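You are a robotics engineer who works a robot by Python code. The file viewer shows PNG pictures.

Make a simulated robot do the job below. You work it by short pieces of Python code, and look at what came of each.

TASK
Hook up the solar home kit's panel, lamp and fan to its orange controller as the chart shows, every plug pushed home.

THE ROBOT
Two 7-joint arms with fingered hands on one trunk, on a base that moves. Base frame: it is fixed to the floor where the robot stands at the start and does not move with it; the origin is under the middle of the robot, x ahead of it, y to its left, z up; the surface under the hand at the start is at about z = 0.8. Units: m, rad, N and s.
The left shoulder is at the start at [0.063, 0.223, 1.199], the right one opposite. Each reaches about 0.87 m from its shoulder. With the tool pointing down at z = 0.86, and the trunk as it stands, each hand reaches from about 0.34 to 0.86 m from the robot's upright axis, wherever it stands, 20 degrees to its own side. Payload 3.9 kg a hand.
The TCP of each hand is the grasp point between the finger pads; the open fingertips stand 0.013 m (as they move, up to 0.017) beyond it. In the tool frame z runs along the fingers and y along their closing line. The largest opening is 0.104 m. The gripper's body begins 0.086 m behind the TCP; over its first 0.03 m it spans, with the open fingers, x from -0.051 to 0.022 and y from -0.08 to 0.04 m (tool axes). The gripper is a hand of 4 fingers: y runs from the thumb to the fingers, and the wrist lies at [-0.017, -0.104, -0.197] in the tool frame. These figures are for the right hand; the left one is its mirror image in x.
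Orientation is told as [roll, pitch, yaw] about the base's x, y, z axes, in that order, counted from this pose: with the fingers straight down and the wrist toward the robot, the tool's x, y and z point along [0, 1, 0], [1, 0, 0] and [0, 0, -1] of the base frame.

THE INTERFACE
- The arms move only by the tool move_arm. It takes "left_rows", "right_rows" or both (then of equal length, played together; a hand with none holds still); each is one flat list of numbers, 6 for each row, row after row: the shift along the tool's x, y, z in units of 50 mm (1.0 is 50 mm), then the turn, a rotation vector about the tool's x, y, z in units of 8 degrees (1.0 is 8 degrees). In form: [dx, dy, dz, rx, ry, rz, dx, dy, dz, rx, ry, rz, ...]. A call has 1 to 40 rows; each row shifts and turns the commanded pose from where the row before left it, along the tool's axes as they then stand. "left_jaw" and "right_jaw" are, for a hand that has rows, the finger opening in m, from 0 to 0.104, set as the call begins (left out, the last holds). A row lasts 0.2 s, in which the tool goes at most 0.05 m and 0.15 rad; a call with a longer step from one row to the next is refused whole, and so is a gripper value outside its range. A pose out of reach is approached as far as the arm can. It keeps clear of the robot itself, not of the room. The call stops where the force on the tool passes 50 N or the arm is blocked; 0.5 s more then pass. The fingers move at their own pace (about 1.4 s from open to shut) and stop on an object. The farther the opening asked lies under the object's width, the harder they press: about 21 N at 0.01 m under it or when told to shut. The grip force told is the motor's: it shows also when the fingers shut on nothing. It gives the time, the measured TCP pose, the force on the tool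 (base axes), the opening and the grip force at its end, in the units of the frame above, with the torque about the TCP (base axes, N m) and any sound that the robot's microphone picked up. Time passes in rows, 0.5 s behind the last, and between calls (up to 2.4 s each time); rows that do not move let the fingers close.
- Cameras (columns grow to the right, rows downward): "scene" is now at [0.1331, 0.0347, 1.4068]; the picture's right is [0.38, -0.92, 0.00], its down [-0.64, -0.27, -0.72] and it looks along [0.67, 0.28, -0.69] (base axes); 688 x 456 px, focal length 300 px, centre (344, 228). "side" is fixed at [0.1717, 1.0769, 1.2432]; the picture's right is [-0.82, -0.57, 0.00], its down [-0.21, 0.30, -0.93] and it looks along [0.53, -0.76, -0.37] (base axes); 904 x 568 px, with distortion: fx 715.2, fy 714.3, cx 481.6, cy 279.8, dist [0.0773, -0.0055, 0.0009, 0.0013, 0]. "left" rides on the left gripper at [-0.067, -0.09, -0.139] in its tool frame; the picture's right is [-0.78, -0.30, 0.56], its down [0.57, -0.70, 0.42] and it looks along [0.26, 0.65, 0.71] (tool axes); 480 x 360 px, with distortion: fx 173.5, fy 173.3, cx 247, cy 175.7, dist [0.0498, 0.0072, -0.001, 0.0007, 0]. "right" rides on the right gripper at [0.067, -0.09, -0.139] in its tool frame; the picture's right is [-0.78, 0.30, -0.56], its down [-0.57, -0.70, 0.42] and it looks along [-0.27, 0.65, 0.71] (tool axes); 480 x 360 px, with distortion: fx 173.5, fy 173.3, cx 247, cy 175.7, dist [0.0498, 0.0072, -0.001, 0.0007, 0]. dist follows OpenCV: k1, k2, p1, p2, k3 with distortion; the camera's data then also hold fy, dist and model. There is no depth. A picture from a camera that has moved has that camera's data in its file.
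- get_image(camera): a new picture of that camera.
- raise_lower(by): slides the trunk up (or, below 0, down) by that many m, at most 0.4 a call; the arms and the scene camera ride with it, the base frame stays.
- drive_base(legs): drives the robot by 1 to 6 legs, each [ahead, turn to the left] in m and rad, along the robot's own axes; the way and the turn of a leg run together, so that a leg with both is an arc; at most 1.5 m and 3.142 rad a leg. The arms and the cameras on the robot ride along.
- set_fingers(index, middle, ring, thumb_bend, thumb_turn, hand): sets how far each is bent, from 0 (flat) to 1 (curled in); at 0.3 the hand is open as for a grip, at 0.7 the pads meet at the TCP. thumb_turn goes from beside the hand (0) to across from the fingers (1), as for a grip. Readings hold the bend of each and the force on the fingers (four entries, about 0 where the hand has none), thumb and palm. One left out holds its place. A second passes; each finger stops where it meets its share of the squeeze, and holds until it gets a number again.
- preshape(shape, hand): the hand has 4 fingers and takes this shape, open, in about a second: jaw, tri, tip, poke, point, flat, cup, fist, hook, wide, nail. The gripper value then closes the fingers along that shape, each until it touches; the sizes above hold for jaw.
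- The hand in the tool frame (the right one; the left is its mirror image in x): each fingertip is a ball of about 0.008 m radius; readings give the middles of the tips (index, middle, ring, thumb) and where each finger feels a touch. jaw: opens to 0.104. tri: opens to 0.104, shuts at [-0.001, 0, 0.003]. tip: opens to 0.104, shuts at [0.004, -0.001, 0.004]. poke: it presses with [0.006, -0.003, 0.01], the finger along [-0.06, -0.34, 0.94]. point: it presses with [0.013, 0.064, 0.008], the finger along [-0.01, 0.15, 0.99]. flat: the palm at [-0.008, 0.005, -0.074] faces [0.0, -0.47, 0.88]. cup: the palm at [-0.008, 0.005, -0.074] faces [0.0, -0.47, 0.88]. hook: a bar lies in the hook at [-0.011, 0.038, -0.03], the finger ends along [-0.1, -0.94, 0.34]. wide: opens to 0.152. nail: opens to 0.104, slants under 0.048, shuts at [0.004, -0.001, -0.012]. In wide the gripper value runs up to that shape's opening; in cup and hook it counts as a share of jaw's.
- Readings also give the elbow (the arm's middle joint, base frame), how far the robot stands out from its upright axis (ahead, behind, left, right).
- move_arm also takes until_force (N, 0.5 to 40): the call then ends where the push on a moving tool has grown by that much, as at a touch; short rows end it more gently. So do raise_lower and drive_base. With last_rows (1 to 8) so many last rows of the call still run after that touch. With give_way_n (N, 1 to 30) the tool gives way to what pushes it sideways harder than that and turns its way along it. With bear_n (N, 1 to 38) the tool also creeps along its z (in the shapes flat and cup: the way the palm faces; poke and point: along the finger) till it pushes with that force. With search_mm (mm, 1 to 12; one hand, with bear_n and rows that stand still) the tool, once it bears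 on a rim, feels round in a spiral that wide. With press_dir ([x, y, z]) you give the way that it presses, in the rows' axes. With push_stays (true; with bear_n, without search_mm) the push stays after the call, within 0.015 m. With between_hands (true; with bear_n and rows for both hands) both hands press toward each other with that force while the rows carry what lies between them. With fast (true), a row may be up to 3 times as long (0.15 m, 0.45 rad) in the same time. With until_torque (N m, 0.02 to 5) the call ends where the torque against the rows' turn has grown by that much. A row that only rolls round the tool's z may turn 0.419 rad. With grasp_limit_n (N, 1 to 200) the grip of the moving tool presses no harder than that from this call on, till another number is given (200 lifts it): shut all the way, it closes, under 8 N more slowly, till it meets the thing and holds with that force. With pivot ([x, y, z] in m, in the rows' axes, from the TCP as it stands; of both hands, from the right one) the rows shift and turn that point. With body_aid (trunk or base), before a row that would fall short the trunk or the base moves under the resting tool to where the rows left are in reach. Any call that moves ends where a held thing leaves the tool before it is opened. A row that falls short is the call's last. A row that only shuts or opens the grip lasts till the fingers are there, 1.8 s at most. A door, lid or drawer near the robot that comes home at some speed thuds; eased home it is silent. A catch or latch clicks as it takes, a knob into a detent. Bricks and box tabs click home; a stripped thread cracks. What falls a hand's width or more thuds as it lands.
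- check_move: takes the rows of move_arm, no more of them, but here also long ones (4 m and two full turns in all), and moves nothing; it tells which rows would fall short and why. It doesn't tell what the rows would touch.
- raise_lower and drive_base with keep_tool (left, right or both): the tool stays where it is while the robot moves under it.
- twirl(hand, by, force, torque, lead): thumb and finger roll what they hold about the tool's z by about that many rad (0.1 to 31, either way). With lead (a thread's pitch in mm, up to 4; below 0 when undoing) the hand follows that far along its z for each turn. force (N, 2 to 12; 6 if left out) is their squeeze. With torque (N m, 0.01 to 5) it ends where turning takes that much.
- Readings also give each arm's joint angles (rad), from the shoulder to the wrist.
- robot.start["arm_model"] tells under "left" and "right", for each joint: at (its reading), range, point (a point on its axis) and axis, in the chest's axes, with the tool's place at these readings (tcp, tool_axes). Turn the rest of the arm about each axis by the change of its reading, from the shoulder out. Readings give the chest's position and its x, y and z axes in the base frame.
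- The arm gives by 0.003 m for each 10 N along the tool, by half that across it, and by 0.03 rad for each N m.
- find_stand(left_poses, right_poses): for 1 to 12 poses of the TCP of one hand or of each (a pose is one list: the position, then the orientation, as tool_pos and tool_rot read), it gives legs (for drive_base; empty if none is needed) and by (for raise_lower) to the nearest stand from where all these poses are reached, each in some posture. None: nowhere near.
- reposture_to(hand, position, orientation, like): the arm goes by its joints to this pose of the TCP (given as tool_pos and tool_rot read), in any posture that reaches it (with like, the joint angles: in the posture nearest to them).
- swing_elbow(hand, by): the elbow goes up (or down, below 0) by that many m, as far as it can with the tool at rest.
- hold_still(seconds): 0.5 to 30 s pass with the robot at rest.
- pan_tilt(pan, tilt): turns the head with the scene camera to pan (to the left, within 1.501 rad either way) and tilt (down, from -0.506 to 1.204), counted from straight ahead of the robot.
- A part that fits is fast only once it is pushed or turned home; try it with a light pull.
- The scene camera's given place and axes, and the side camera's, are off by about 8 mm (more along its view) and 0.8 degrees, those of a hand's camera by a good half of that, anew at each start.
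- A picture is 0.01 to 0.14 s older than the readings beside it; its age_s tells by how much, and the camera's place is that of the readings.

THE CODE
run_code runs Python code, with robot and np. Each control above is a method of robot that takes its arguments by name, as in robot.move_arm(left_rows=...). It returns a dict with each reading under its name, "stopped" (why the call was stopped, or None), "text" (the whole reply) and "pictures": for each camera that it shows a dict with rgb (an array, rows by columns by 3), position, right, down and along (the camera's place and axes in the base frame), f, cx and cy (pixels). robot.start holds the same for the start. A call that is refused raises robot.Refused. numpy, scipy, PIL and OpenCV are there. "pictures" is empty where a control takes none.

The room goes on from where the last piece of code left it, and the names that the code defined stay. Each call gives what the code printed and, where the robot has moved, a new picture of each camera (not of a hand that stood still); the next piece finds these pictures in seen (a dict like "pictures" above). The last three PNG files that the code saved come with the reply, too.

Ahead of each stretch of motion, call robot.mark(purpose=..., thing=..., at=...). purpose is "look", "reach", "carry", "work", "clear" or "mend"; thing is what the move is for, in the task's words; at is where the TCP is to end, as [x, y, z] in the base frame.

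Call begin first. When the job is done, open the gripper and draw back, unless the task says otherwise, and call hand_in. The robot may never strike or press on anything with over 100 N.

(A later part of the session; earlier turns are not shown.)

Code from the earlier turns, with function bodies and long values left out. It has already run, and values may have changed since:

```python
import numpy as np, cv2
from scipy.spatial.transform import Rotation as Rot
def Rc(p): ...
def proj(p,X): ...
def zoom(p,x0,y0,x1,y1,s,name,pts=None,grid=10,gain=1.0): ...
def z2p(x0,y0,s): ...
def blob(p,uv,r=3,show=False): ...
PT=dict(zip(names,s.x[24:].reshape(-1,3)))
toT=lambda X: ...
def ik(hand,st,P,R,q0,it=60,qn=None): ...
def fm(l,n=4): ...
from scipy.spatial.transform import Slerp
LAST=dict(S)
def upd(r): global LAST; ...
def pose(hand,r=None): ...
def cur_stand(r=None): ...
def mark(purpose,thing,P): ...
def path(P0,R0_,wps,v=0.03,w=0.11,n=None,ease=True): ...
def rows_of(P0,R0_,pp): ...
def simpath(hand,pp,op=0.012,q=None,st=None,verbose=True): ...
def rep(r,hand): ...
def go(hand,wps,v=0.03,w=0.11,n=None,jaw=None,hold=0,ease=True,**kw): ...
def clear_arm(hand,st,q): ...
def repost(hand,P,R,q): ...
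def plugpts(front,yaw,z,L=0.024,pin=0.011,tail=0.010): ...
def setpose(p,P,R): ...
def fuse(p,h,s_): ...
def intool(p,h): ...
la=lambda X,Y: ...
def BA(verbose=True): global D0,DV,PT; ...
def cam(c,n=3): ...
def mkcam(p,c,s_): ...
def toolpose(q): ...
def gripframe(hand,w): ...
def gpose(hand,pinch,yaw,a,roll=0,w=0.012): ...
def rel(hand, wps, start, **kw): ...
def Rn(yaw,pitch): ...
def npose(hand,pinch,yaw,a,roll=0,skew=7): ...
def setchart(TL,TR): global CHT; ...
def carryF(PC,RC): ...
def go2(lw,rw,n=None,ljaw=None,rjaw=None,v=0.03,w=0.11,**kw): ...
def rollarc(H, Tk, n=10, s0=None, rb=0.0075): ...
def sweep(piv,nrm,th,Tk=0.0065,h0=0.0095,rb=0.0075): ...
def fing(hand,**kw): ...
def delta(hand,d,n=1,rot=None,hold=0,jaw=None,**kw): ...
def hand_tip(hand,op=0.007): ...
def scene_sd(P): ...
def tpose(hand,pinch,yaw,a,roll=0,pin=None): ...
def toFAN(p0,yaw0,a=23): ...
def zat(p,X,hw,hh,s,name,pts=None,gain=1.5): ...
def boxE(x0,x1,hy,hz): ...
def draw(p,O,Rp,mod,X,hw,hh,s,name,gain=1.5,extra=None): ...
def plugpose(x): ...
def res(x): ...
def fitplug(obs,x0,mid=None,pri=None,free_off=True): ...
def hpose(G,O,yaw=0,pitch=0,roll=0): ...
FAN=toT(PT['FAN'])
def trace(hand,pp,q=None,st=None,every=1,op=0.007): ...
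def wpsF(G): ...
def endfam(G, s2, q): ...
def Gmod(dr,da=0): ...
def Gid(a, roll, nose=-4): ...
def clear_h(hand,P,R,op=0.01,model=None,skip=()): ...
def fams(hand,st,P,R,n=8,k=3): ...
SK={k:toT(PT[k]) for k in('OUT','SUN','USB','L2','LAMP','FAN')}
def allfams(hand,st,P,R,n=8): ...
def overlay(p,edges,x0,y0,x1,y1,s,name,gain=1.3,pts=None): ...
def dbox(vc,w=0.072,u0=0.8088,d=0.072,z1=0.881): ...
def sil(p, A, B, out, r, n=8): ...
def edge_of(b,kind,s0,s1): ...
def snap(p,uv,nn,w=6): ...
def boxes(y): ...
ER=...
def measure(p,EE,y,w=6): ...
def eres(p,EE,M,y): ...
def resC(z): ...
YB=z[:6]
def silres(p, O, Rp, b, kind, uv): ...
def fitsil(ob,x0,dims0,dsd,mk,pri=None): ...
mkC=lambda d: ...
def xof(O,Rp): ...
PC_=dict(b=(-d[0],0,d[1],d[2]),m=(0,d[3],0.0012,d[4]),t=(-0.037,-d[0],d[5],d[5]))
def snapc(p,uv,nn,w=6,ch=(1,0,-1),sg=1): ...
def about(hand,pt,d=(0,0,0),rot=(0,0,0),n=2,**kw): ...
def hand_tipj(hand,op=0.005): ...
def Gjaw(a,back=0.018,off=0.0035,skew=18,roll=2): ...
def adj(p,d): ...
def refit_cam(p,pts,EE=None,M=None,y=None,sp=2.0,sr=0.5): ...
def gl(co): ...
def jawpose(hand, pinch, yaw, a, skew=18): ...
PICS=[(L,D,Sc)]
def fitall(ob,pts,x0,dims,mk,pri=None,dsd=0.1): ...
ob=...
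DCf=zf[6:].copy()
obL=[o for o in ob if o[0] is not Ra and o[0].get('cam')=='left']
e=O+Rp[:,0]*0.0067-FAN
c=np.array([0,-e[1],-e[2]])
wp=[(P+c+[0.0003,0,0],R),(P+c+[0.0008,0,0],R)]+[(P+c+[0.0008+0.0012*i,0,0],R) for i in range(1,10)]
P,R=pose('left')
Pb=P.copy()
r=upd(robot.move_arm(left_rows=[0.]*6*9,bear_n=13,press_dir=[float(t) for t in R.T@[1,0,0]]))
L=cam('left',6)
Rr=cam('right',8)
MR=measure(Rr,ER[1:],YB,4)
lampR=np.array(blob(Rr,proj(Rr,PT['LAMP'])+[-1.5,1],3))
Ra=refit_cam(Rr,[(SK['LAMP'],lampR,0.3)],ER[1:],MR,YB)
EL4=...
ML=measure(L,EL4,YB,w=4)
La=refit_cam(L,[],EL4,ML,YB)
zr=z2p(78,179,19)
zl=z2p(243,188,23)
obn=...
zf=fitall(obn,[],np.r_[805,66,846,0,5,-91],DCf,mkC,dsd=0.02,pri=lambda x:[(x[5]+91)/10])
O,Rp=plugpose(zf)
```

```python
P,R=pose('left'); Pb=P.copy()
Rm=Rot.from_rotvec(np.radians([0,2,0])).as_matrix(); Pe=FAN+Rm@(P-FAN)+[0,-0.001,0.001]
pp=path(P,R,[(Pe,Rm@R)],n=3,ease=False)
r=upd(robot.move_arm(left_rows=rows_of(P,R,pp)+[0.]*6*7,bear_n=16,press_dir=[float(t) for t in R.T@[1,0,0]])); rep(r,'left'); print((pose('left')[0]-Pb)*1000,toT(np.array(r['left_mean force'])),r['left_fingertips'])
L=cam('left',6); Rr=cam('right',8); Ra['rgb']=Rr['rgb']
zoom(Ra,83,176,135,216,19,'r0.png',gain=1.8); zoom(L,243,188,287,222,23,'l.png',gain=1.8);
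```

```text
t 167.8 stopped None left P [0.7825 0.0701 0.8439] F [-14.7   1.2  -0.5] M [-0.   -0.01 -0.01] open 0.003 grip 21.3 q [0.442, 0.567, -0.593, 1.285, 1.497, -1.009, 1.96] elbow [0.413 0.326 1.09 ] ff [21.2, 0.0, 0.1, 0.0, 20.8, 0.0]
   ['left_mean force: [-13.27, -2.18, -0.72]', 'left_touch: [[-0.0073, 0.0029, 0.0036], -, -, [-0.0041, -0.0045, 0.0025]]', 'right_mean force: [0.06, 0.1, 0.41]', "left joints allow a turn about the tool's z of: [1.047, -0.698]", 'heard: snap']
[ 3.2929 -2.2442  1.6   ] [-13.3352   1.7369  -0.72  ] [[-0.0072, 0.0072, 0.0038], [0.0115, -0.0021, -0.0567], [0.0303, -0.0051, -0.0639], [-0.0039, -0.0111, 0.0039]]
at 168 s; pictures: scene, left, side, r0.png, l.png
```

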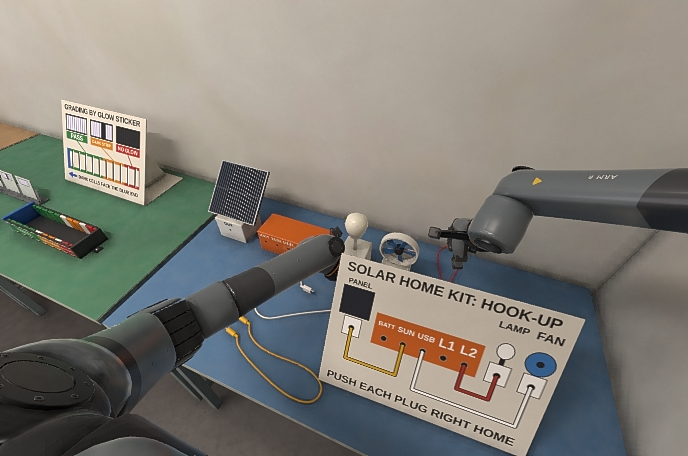

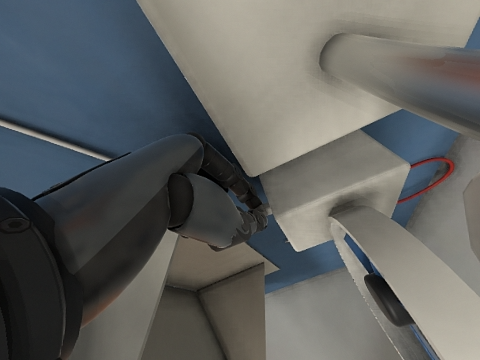

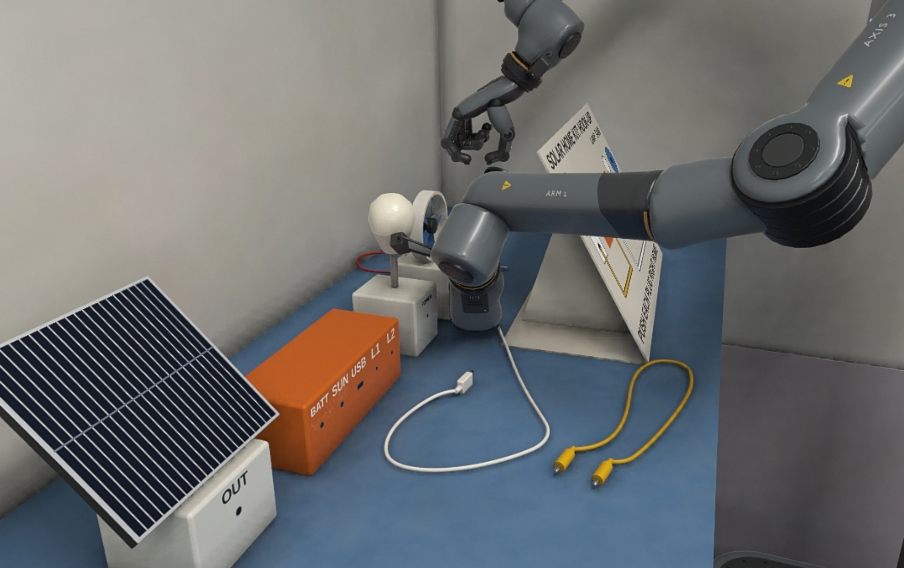

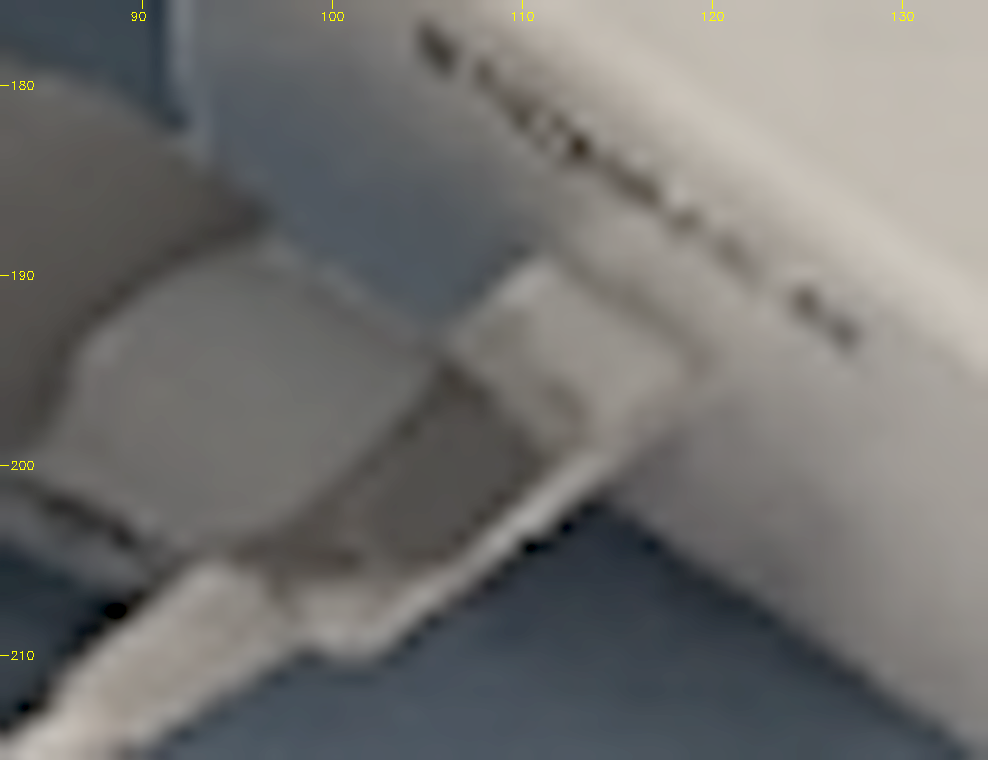

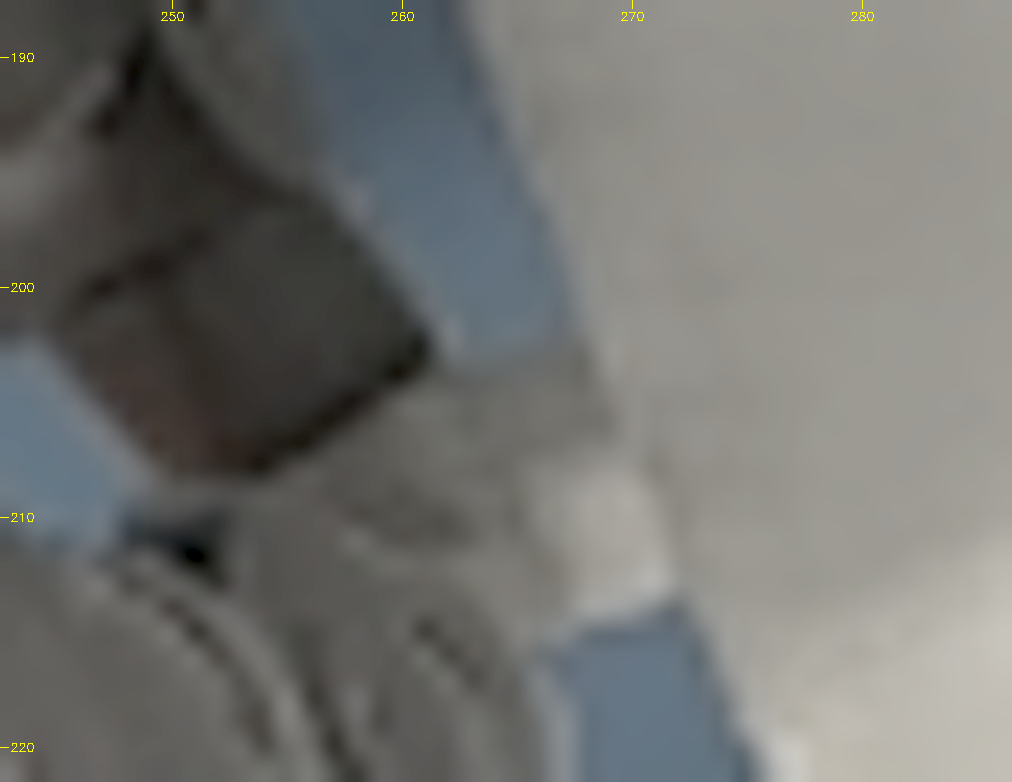

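```python
P,R=pose('left'); Pb=P.copy()
r=upd(robot.move_arm(left_rows=[0.]*6*8,bear_n=2.5,press_dir=[float(t) for t in R.T@[-1,0,0]])); rep(r,'left'); print((pose('left')[0]-Pb)*1000,toT(np.array(r['left_mean force'])),r['left_fingertips'])
L=cam('left',6); Rr=cam('right',8); Ra['rgb']=Rr['rgb']
zoom(Ra,83,176,135,216,19,'r0.png',gain=1.8); zoom(L,243,188,287,222,23,'l.png',gain=1.8);
```

```text
t 169.6 stopped None left P [0.7811 0.0704 0.8471] F [ 2.5  1.1 -0.3] M [ 0.01 -0.02  0.01] open 0.003 grip 19.6 q [0.41, 0.585, -0.59, 1.34, 1.48, -0.99, 1.986] elbow [0.402 0.333 1.087] ff [19.7, 0.0, 0.0, 0.1, 19.4, 0.0]
   ['left_mean force: [0.44, 1.18, -0.84]', 'left_touch: [[-0.0074, 0.0033, 0.0042], -, -, [-0.0071, -0.0044, 0.0037]]', 'right_mean force: [-0.07, 0.14, 0.08]', "left joints allow a turn about the tool's z of: [1.047, -0.698]"]
[-1.3694  0.3077  3.2   ] [ 0.7614  1.0031 -0.84  ] [[-0.0072, 0.0072, 0.0038], [0.0115, -0.0021, -0.0567], [0.0303, -0.0051, -0.0639], [-0.0068, -0.0111, 0.0026]]
at 170 s; pictures: scene, left, side, r0.png, l.png
```

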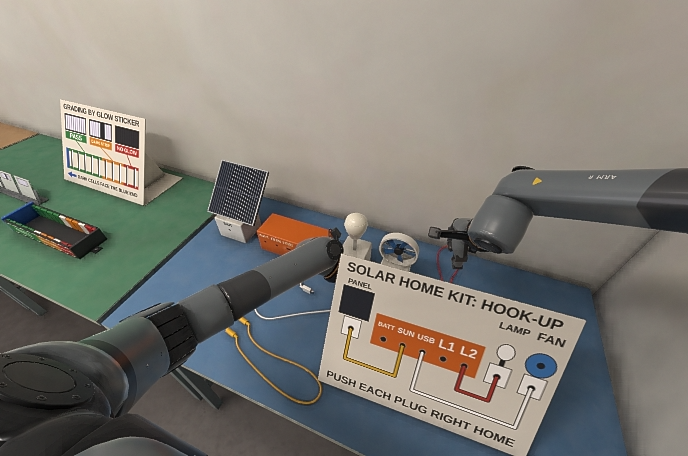

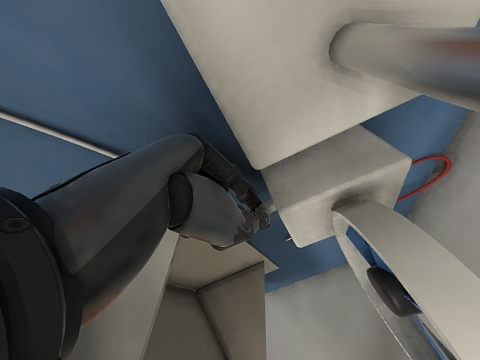

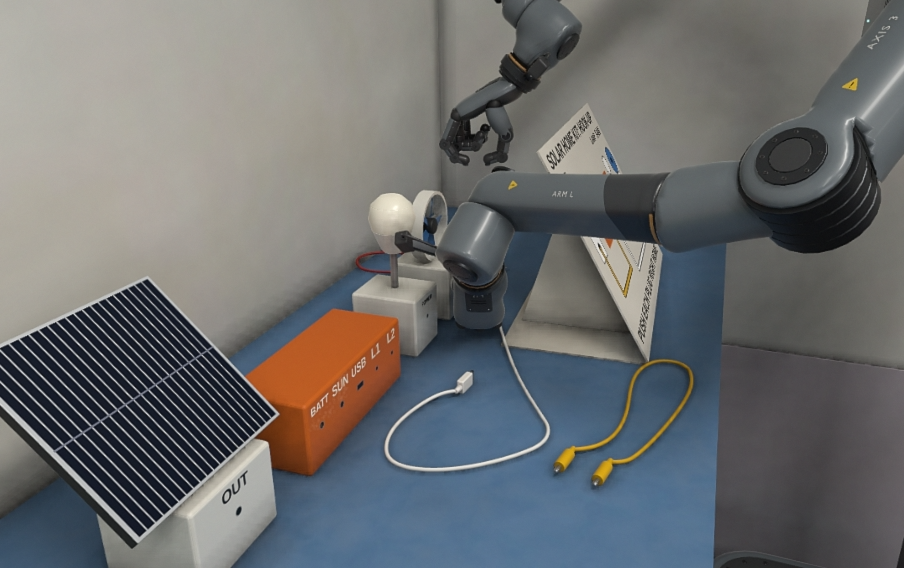

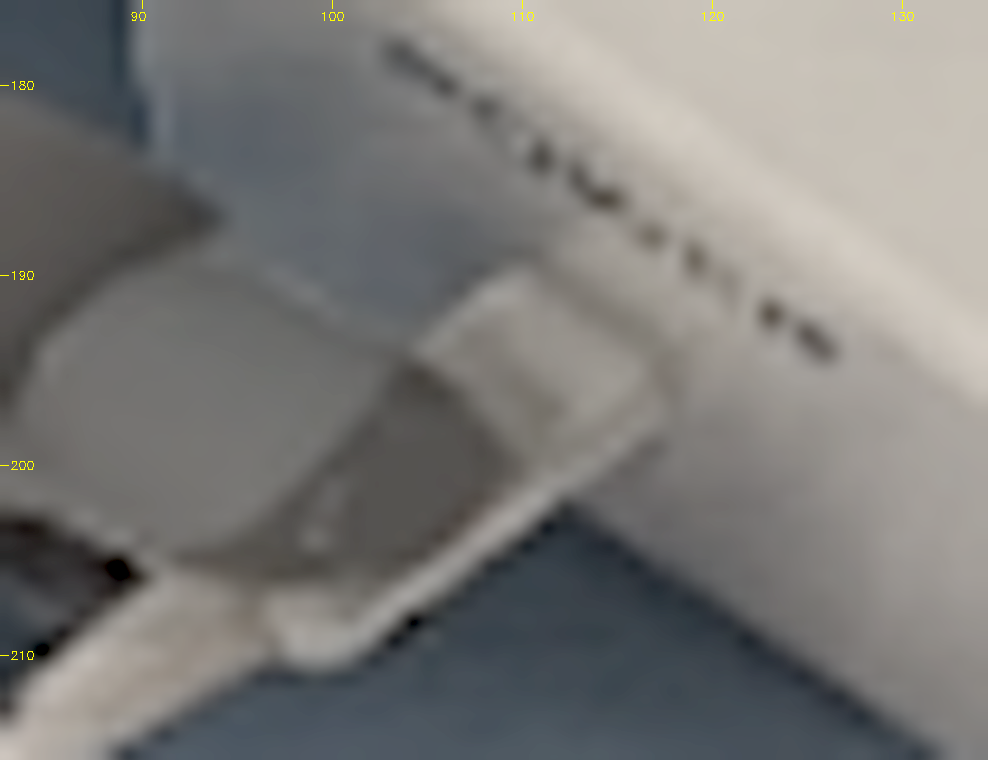

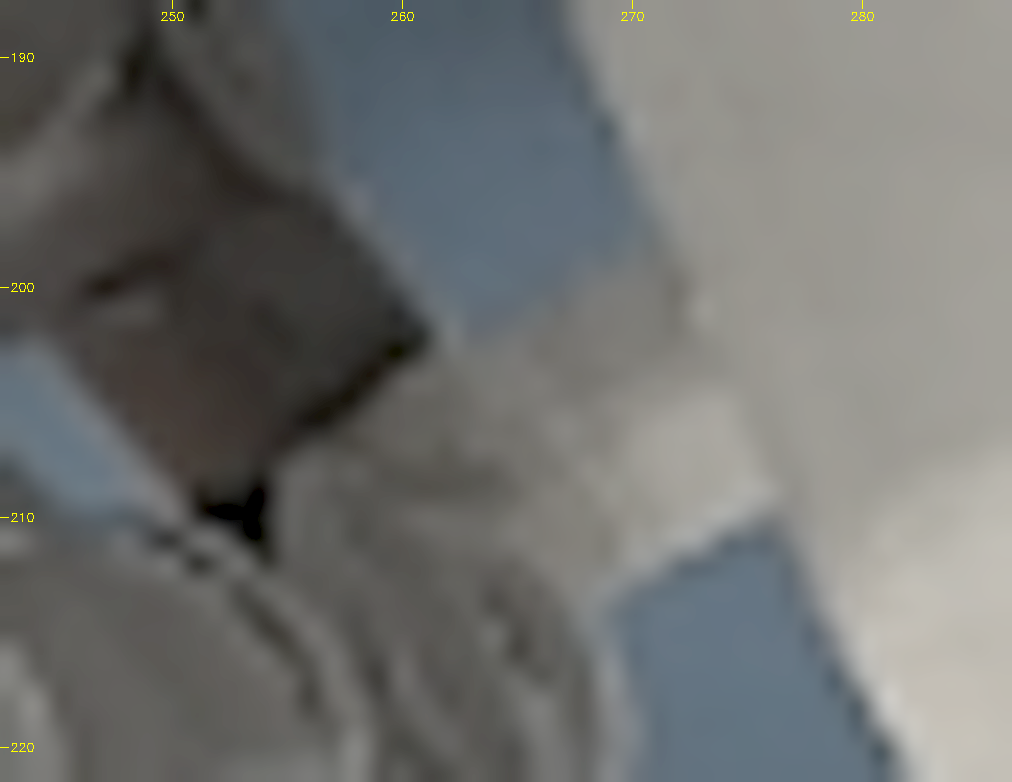

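```python
Lp=PICS[-2][0]; zoom(Lp,0,0,80,50,12,'l.png',gain=1.5)
Lq=PICS[0][0]; zoom(Lq,130,65,175,100,20,'l2.png',gain=1.3)
Lq=PICS[0][0]; zoom(Lq,215,140,275,175,16,'l3.png',gain=1.3)
```

```text
at 170 s; pictures: l.png, l2.png, l3.png
```

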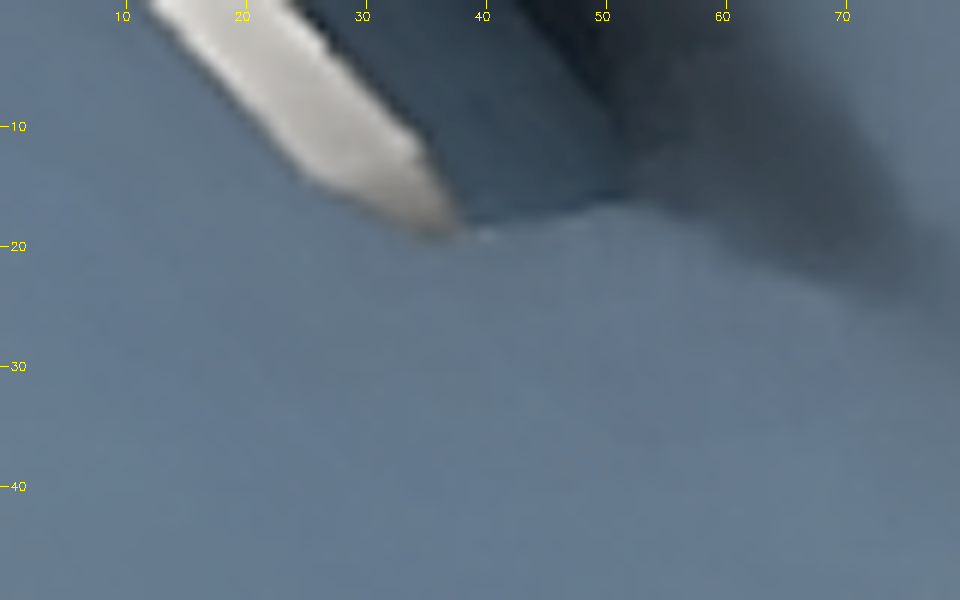

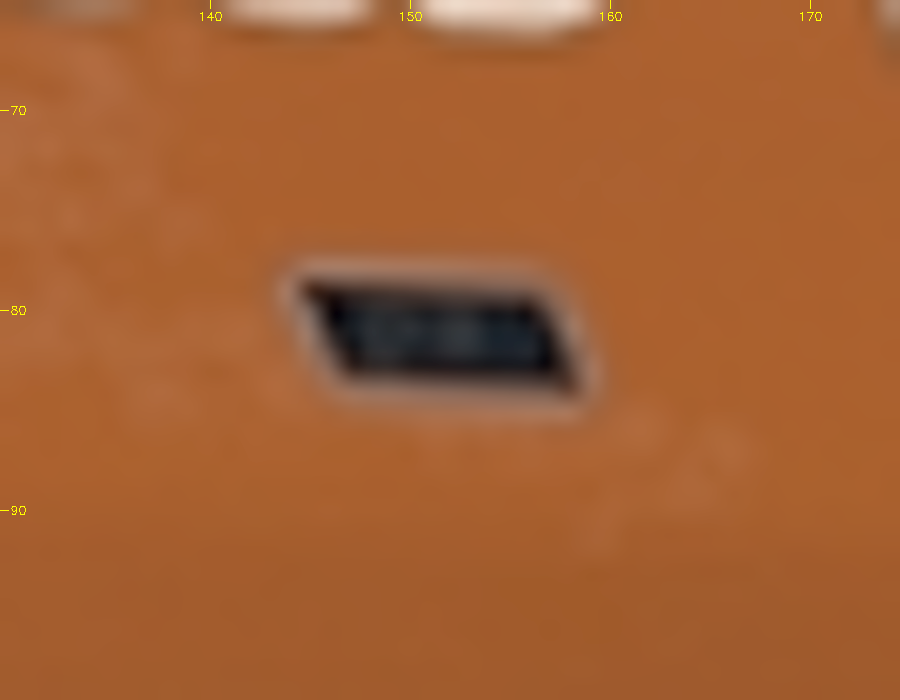

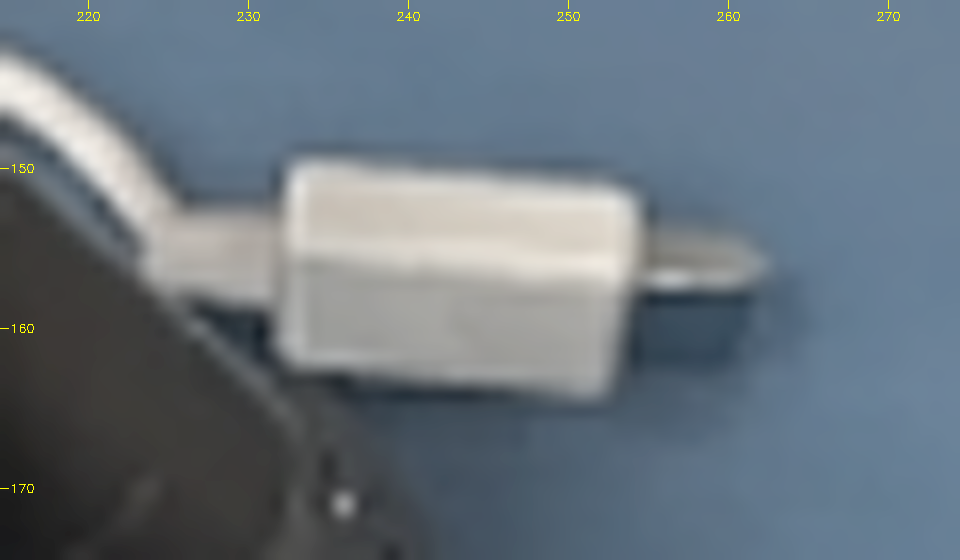

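```python
Lq,Dq,Sq=PICS[0]; zl=z2p(215,140,16)
mkA=lambda d:dict(b=(-d[0],0,d[1],d[2],0.0012),m=(-0.003,d[3],d[6],d[4],0.0003),t=(-0.04,-0.02,d[5],d[5],d[5]-1e-5))
ob=[(Lq,'b','*++',zl(*u),1) for u in[(320,158),(460,170),(600,182)]]+[(Lq,'b','*--',zl(*u),1) for u in[(320,370),(460,385),(580,400)]]+[(Lq,'b','+*+',zl(641,225),1),(Lq,'b','+-*',zl(622,340),1),(Lq,'b','-*+',zl(283,200),1),(Lq,'b','--*',zl(278,320),0.7),(Lq,'m','+*+',zl(768,265),0.5),(Lq,'m','*++',zl(690,222),0.7),(Lq,'m','*-+',zl(690,290),0.5),(Lq,'m','*--',zl(690,362),0.5),(Lq,'t','*++',zl(220,210),0.7),(Lq,'t','*--',zl(220,298),0.7)]
pts=[(Lq,[[0,-0.004,0.0078],[-0.02,-0.004,0.0078]],zl(450,262),0.5)]
za=fitall(ob,pts,np.array([724,263,809.5,-93,0,0]),np.array([26,4.3,8.2,10.5,6,3.3,2.25]),mkA,dsd=np.array([3,1,1,2,0.3,1,0.2]),pri=lambda x:[(x[2]-809.3)/1,x[4]/1,x[5]/2])
DA=za[6:]; d=DA/1000; PA_=dict(b=(-d[0],0,d[1],d[2]),m=(0,d[3],d[6],d[4]),t=(-d[0]-0.011,-d[0],d[5],d[5]))
Oa,Ra_=plugpose(za); draw(Lq,Oa,Ra_,PA_,Oa+[0,0.012,0],30,18,16,'l.png')
D=cam('side',6); Sc=cam('scene',8); zd=draw(D,Oa,Ra_,PA_,Oa+[0,0.012,0],25,20,20,'d.png'); zs=draw(Sc,Oa,Ra_,PA_,Oa+[0,0.012,0],18,14,26,'s.png')
```

```text
[723.2 263.5 809.3 -99.2  -0.    0.   25.8   4.5   8.3   9.8   6.    3.2   2.3] 
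sd [0.3 0.3 0.3 0.8 0.3 0.6] 
res [-0.2 -0.1  0.  -0.1  0.   0.3  0.2 -0.1 -0.   0.  -0.   0.3  0.2 -0.3  0.1 -0.1 -0.   0.   0.  -0.1 -0.  -0.   0.1 -0.   0.  -0.   0. ]
l.png z2p (213, 140, 16)
d.png z2p (441, 362, 20)
s.png z2p (288, 275, 26)
at 170 s; pictures: l.png, d.png, s.png
```

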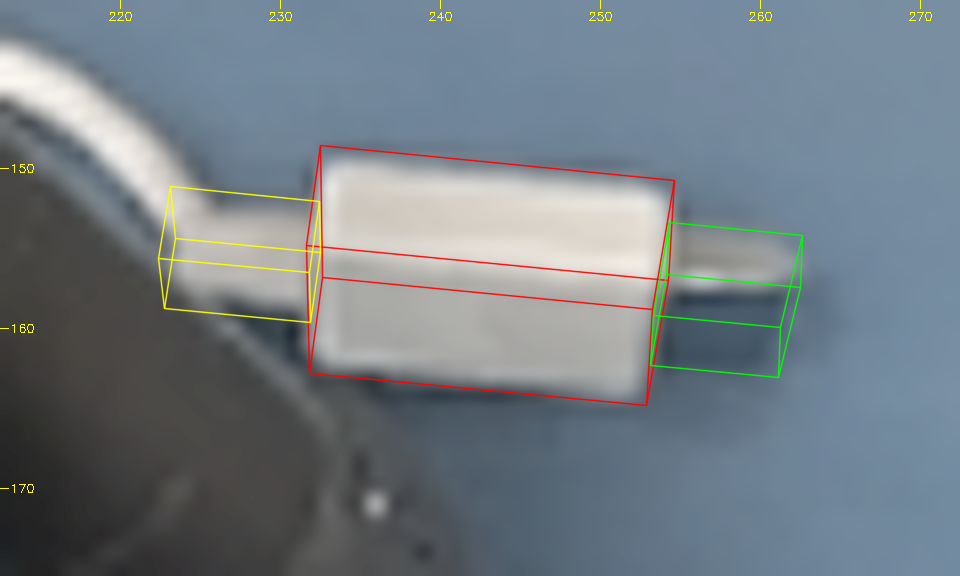

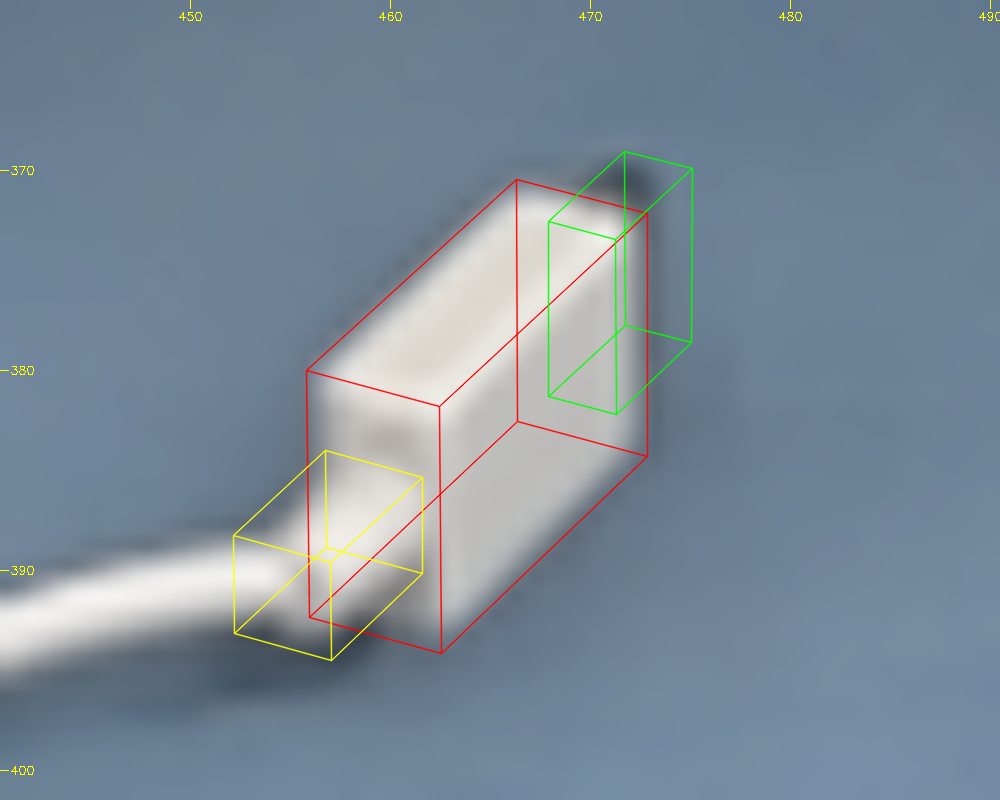

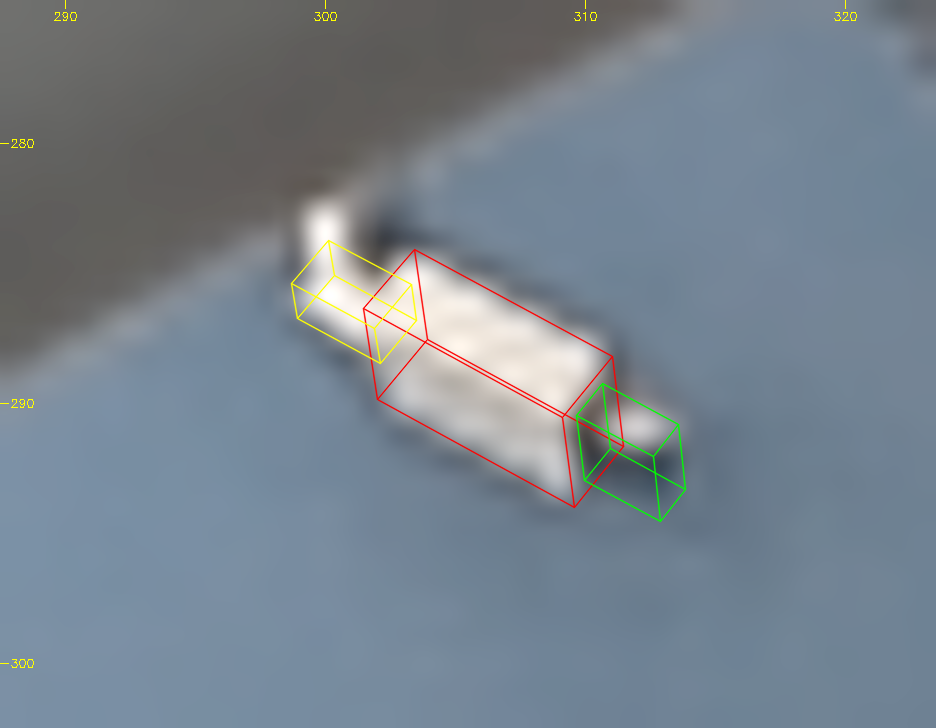

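```python
USB=SK['USB']; st=cur_stand()
def Gsq(a,back=0.0185,off=0.002,skew=1,roll=5):
    G=Gjaw(a,back,off,skew,roll); return G[0]+[-0.003,-0.001,0],G[1]
for a in(10,15,20,25,30):
    G=Gsq(a)
    for dx in(-0.013,0):
        Pq,Rq=hpose(G,USB+[dx,0,0],0,0,-90); q,ok=ik('left',st,Pq,Rq,[0.45,1.1,-0.75,1.4,1.6,-1.2,1.6])
        print(a,ok,np.round(q,1),clear_arm('left',st,q),fm(clear_h('left',Pq,Rq,0.004,hand_tip),6),np.round(Pq+Rq@[-0.067,-0.09,-0.139],3))
yawA=-97; pinA=Oa-Rot.from_euler('z',np.radians(yawA)).apply([0.0185,0,0]); pinA[2]=0.8118
Pg,Rg=jawpose('left',pinA,yawA,20,skew=20); print(fm(clear_h('left',Pg,Rg,0.022,hand_tipj),5))
P,R=pose('left')
def mixR(A,B,t): return Slerp([0,1],Rot.from_matrix([A,B]))([t]).as_matrix()[0]
wa=[(P+[-0.008,0.03,0.003],R),(P+[-0.015,0.075,0.03],R),(np.array([0.745,0.22,0.885]),mixR(R,Rg,0.4)),(Pg+[0.005,-0.005,0.055],mixR(R,Rg,0.92)),(Pg+[0,0,0.022],Rg)]
trace('left',path(P,R,wa),every=2,op=0.02)
```

```text
10 False [ 0.6  0.7 -0.2  0.6  1.6 -1.5  1.2] (0.1115, 'hous/panel') curl/table 9 index/table 11 palm/table 17 thumb/ctl 22 index/ctl 22 cam/panel 32 [0.815 0.522 0.946]
10 False [ 0.6  0.7 -0.2  0.6  1.6 -1.5  1.3] (0.109, 'hous/panel') thumb/ctl 9 index/ctl 9 curl/table 9 index/table 11 palm/table 17 palm/ctl 19 [0.828 0.522 0.946]
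15 False [ 0.6  0.7 -0.2  0.6  1.6 -1.5  1.3] (0.1125, 'hous/panel') curl/table 9 index/table 11 palm/table 17 thumb/ctl 22 index/ctl 22 palm/ctl 40 [0.803 0.525 0.946]
15 False [ 0.6  0.7 -0.2  0.6  1.6 -1.5  1.3] (0.1091, 'hous/panel') thumb/ctl 9 index/ctl 9 curl/table 9 index/table 11 palm/table 17 palm/ctl 27 [0.816 0.525 0.946]
20 False [ 0.7  0.7 -0.1  0.4  1.6 -1.4  1.2] (0.1107, 'hous/panel') curl/table 9 index/table 11 palm/table 17 thumb/ctl 22 index/ctl 23 thumb/table 44 [0.79  0.526 0.946]
20 False [ 0.6  0.7 -0.1  0.5  1.6 -1.4  1.3] (0.1081, 'hous/panel') thumb/ctl 9 curl/table 9 index/ctl 10 index/table 11 palm/table 17 palm/ctl 34 [0.803 0.526 0.946]
25 True [ 0.5  0.8 -0.5  0.6  2.  -1.2  1.4] (0.118, 'hous/table') curl/table 9 index/table 11 palm/table 17 thumb/ctl 22 index/ctl 23 thumb/table 44 [0.777 0.527 0.946]
25 False [ 0.7  0.7 -0.4  0.4  1.8 -1.3  1.3] (0.1078, 'hous/panel') thumb/ctl 9 curl/table 9 index/ctl 10 index/table 11 palm/table 17 palm/ctl 41 [0.79  0.527 0.946]
30 True [ 0.4  0.9 -0.5  0.9  2.  -1.1  1.5] (0.1177, 'hous/table') curl/table 9 index/table 11 palm/table 17 thumb/ctl 22 index/ctl 23 thumb/table 44 [0.764 0.526 0.946]
30 True [ 0.5  0.9 -0.5  0.7  2.  -1.1  1.5] (0.1178, 'hous/table') thumb/ctl 9 curl/table 9 index/ctl 10 index/table 11 palm/table 17 thumb/table 44 [0.777 0.526 0.946]
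index/table 1 thumb/table 3 curl/table 24 index/ctl 41 curl/ctl 43
0 True [ 0.4   0.61 -0.57  1.35  1.5  -1.    1.97] (0.0324, 'hous/chart') index/table 11 thumb/fan 14 curl/table 14 [0.4  0.34 1.09]
2 True [ 0.35  0.7  -0.51  1.41  1.56 -1.06  1.94] (0.0619, 'hous/chart') index/table 27 thumb/fan 27 index/lamp 27 [0.38 0.36 1.1 ]
4 True [ 0.33  0.78 -0.49  1.46  1.56 -1.1   1.86] (0.0836, 'hous/chart') index/lamp 30 thumb/lamp 33 palm/lamp 42 [0.37 0.38 1.11]
6 True [ 0.33  0.83 -0.5   1.5   1.5  -1.1   1.73] (0.0898, 'hous/chart') index/lamp 30 index/ctl 32 palm/ctl 34 [0.37 0.39 1.12]
8 True [ 0.32  0.89 -0.52  1.55  1.43 -1.09  1.6 ] (0.0952, 'hous/chart') index/ctl 28 index/lamp 32 palm/ctl 34 [0.37 0.4  1.13]
10 True [ 0.31  0.95 -0.53  1.61  1.36 -1.06  1.49] (0.0987, 'hous/chart') index/ctl 29 index/lamp 36 palm/ctl 38 [0.36 0.42 1.14]
12 True [ 0.29  0.99 -0.56  1.65  1.26 -1.01  1.38] (0.0969, 'hous/chart') index/ctl 28 index/lamp 42 palm/ctl 43 [0.35 0.42 1.15]
14 True [ 0.26  1.03 -0.58  1.7   1.15 -0.94  1.28] (0.0967, 'hous/chart') index/ctl 29 curl/ctl 44 palm/ctl 49 [0.35 0.43 1.15]
16 True [ 0.23  1.07 -0.61  1.75  1.03 -0.86  1.19] (0.0997, 'hous/chart') index/ctl 32 curl/ctl 45 palm/ctl 56 [0.34 0.44 1.16]
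18 True [ 0.19  1.1  -0.63  1.78  0.9  -0.77  1.11] (0.1054, 'hous/chart') index/ctl 36 curl/ctl 48 index/table 54 [0.32 0.44 1.16]
20 True [ 0.14  1.08 -0.66  1.76  0.73 -0.66  1.05] (0.1078, 'hous/chart') index/table 34 thumb/table 38 index/ctl 39 [0.31 0.44 1.16]
21 True [ 0.13  1.06 -0.68  1.74  0.68 -0.63  1.04] (0.1078, 'hous/chart') index/table 23 thumb/table 27 index/ctl 41 [0.31 0.44 1.15]
at 170 s; pictures: none, as the robot has not moved
```

```python
Pg,Rg=jawpose('left',pinA,yawA,31,skew=20); print(fm(clear_h('left',Pg,Rg,0.022,hand_tipj),5))
wa=[(P+[-0.004,0.028,0.001],R),(P+[-0.015,0.075,0.03],R),(np.array([0.745,0.22,0.885]),mixR(R,Rg,0.4)),(Pg+[0.005,-0.005,0.055],mixR(R,Rg,0.92)),(Pg+[0,0,0.018],Rg)]
simpath('left',path(P,R,wa),0.02)
mark('clear','white lead, small plug in FAN',wa[1][0])
r=fing('left',index=0.645,thumb_bend=0.645)
if max(r['left_finger forces'])<1.5:
    mark('reach','white lead, big plug',Pg)
    r=go('left',wa,jaw=0.022)
L=cam('left',6); D=cam('side',4); Rr=cam('right',8); PICS.append((L,D,Rr))
zl=draw(L,Oa,Ra_,PA_,Oa+[0,0.012,0],30,22,16,'l.png'); zoom(Rr,73,170,135,222,16,'r0.png',gain=1.8); zat(D,FAN,40,30,12,'d.png')
```

```text
index/table 1 thumb/table 3 curl/table 12 index/ctl 40 curl/ctl 41
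left rows 21 fail 0 arm (0.0337, 'hous/chart', 0) hand (0.01004790247717425, 'index', 'table', 0) margin 0.81 q [ 0.11  1.02 -0.57  1.66  1.07 -0.59  0.74] elbow [0.309 0.432 1.143]
tips [-0.0079, 0.0163, 0.0036] [-0.0069, -0.0194, 0.0034] bend [0.63, 1.0, 1.0, 0.63, 0.97] open 0.0192 ff [0.0, 0.1, 0.0, 0.0, 0.0, 0.0] touch None grip 0.1 None
t 175.1 stopped None left P [0.7248 0.2879 0.83  ] F [ 0.3 -0.1  0.9] M [ 0.01 -0.02  0.  ] open 0.0206 grip 0.0 q [0.115, 1.011, -0.565, 1.642, 1.082, -0.592, 0.716] elbow [0.312 0.431 1.143] ff [0.0, 0.0, 0.0, 0.0, 0.1, 0.0]
   ["left joints allow a turn about the tool's z of: [0.175, -2.443]"]
l.png z2p (231, 198, 16)
d.png z2p (418, 252, 12)
at 175 s; pictures: scene, left, side, l.png, r0.png, d.png
```

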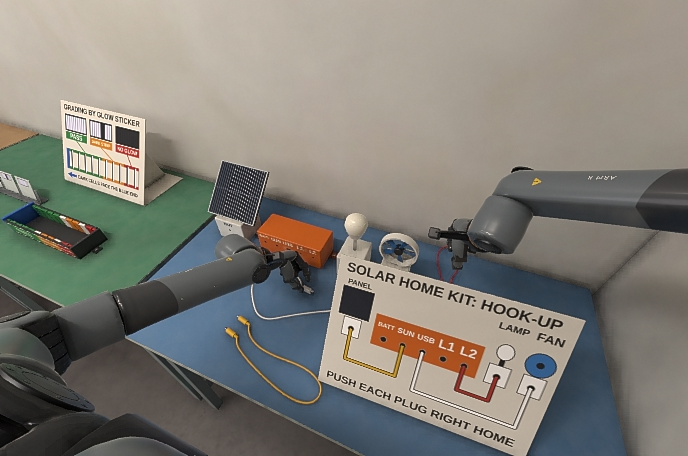

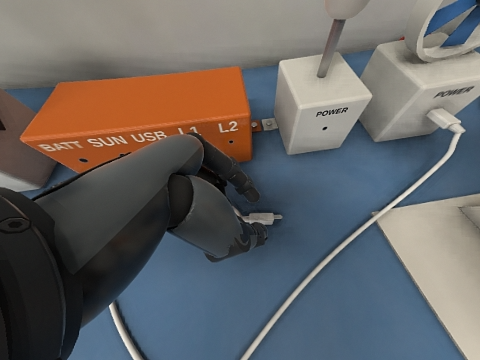

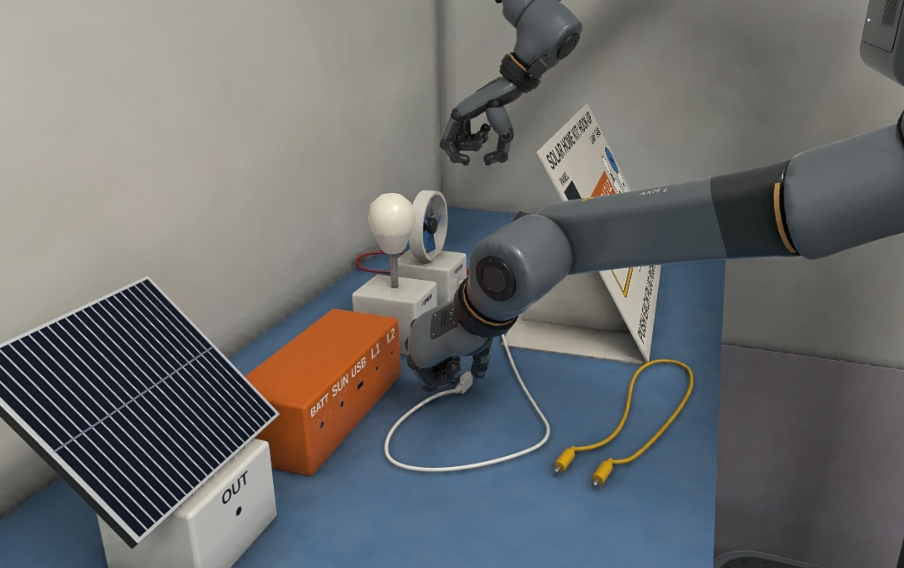

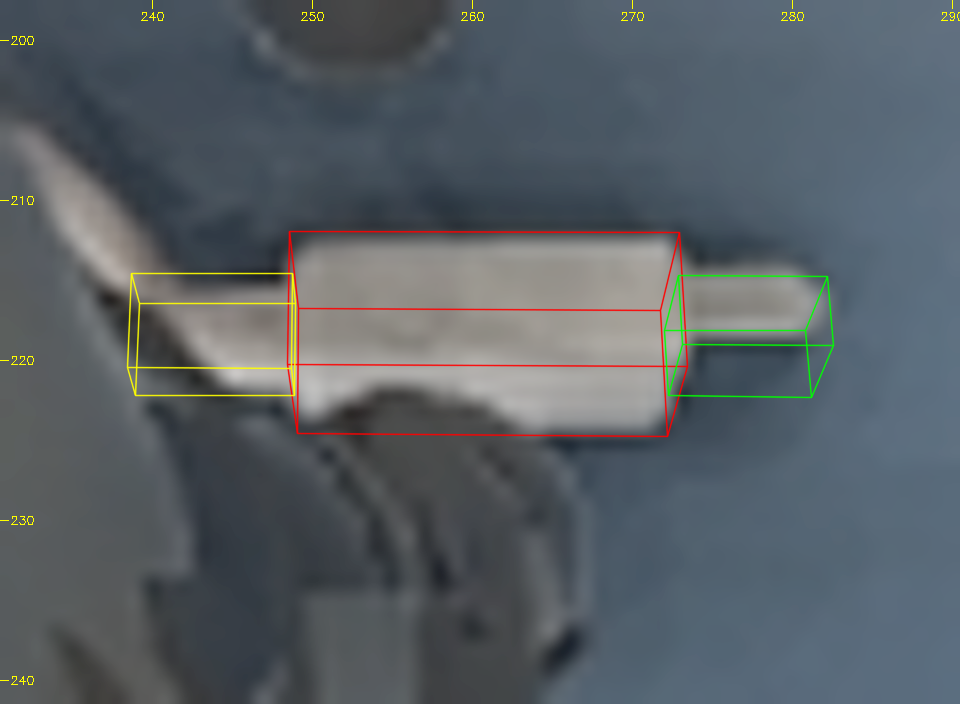

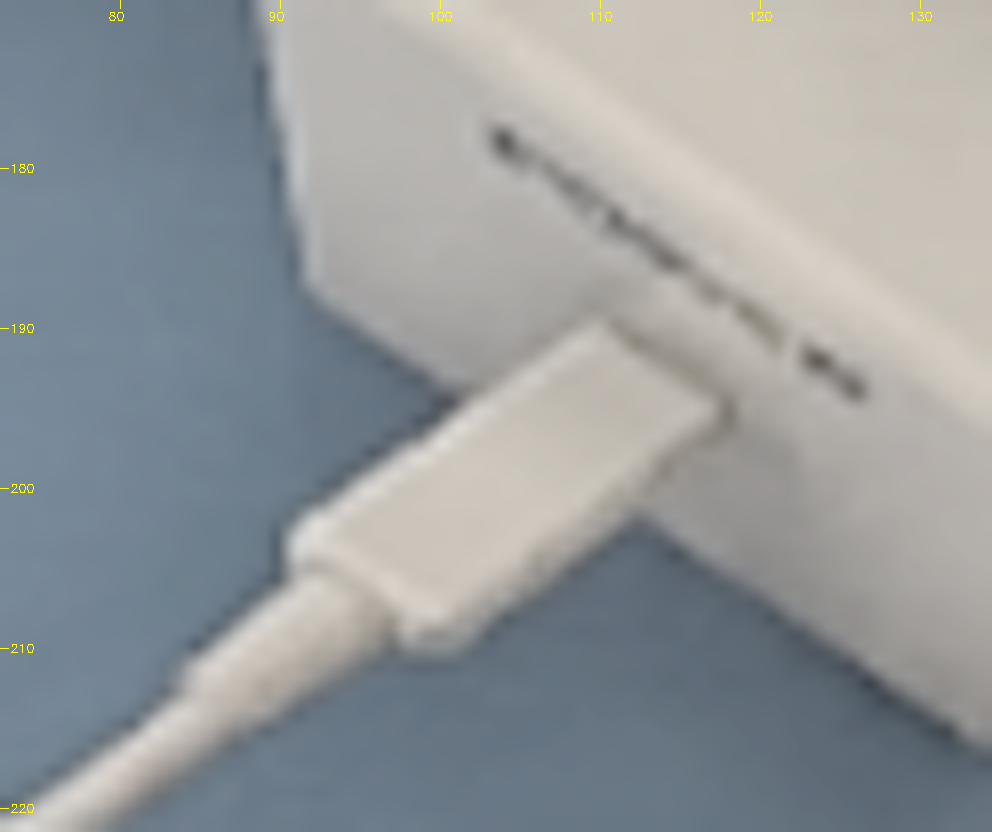

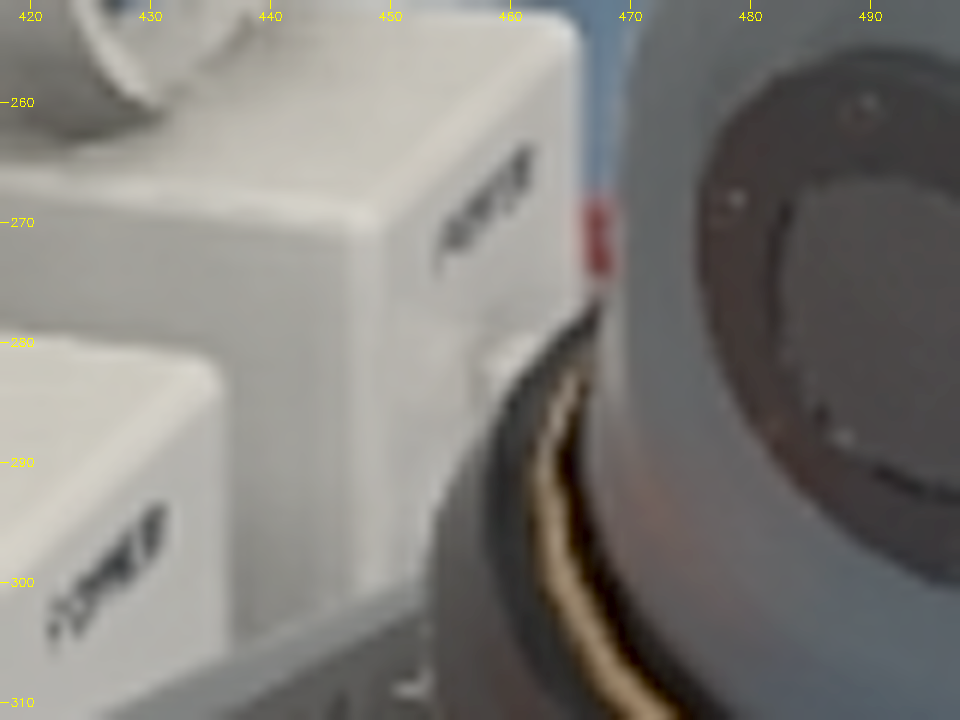

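```python
P,R=pose('left'); ft=np.array(LAST['left_fingertips'])
for tp in ft[[0,3]]: print(Ra_.T@(P+R@tp-Oa))
r=go('left',[(Pg+[0,0,0.003],Rg)],n=3)
r=delta('left',[0,0,-0.007],n=4,until_force=1.5)
if r['stopped'] and 'force' in r['stopped']:
    r=delta('left',[0,0,0.0008],n=1,hold=2,jaw=0.0,grasp_limit_n=18)
    print(r['left_fingertips'])
    if r['left_finger forces'][0]>10:
        r=fing('left',thumb_turn=0.945)
L=cam('left',6); D=cam('side',4); Sc=cam('scene',6); PICS.append((L,D,Sc))
zl=zat(L,Oa+[0,0.008,0],28,22,18,'l.png'); zs=zat(Sc,Oa+[0,0.01,0],22,18,20,'s.png'); zd=zat(D,Oa+[0,0.01,0],40,30,12,'d.png')
```

```text
[-0.0219  0.018   0.0185]
[-0.0155 -0.0202  0.0222]
t 176.0 stopped None left P [0.7245 0.2862 0.8152] F [-0.1  0.3  0.5] M [ 0.01 -0.01  0.01] open 0.0206 grip 0.0 q [0.117, 0.981, -0.583, 1.607, 1.054, -0.571, 0.709] elbow [0.311 0.425 1.135] ff [0.0, 0.0, 0.0, 0.0, 0.0, 0.1]
   ["left joints allow a turn about the tool's z of: [0.175, -2.443]"]
t 177.4 stopped stopped in row 4 (left hand): the force on the tool changed by as much as was asked; the commanded pose now lies on the row's line, as far along as the tool got left P [0.726  0.2862 0.8125] F [-0.5  0.1  0.9] M [ 0.   -0.02  0.  ] open 0.0216 grip 0.1 q [0.122, 0.972, -0.586, 1.595, 1.054, -0.567, 0.7] elbow [0.314 0.424 1.135] ff [0.7, 0.0, 0.1, 0.0, 0.1, 0.1]
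   ['left_touch: [[-0.0039, 0.0189, 0.0121], -, -, -]', "left joints allow a turn about the tool's z of: [0.175, -2.269]"]
t 179.3 stopped None left P [0.7247 0.286  0.8132] F [0.3 0.4 0.6] M [-0.01  0.01  0.04] open 0.0047 grip 18.2 q [0.12, 0.976, -0.585, 1.6, 1.054, -0.569, 0.703] elbow [0.31  0.425 1.136] ff [16.7, 0.0, 0.0, 0.0, 16.8, 0.1]
   ['left_mean force: [-0.18, 0.52, 0.9]', 'left_touch: [[-0.0051, 0.004, 0.0037], -, -, [-0.0002, -0.004, 0.0023]]', 'right_mean force: [-0.14, -0.05, -0.38]', "left joints allow a turn about the tool's z of: [0.175, -2.443]"]
[[-0.007, 0.0085, 0.0036], [0.0111, -0.003, -0.0553], [0.0302, -0.0067, -0.0627], [0.0036, -0.0081, 0.0022]]
tips [-0.0075, 0.0094, 0.0036] [-0.0055, -0.0109, 0.0027] bend [0.7, 1.0, 1.0, 0.69, 0.99] open 0.0043 ff [17.7, 0.0, 0.0, 0.1, 17.6, 0.1] touch [[-0.0068, 0.004, 0.0035], None, None, [-0.0053, -0.0049, 0.0034]] grip 17.6 None
l.png z2p (236, 192, 18)
s.png z2p (285, 272, 20)
d.png z2p (426, 351, 12)
at 180 s; pictures: scene, left, side, l.png, s.png, d.png
```

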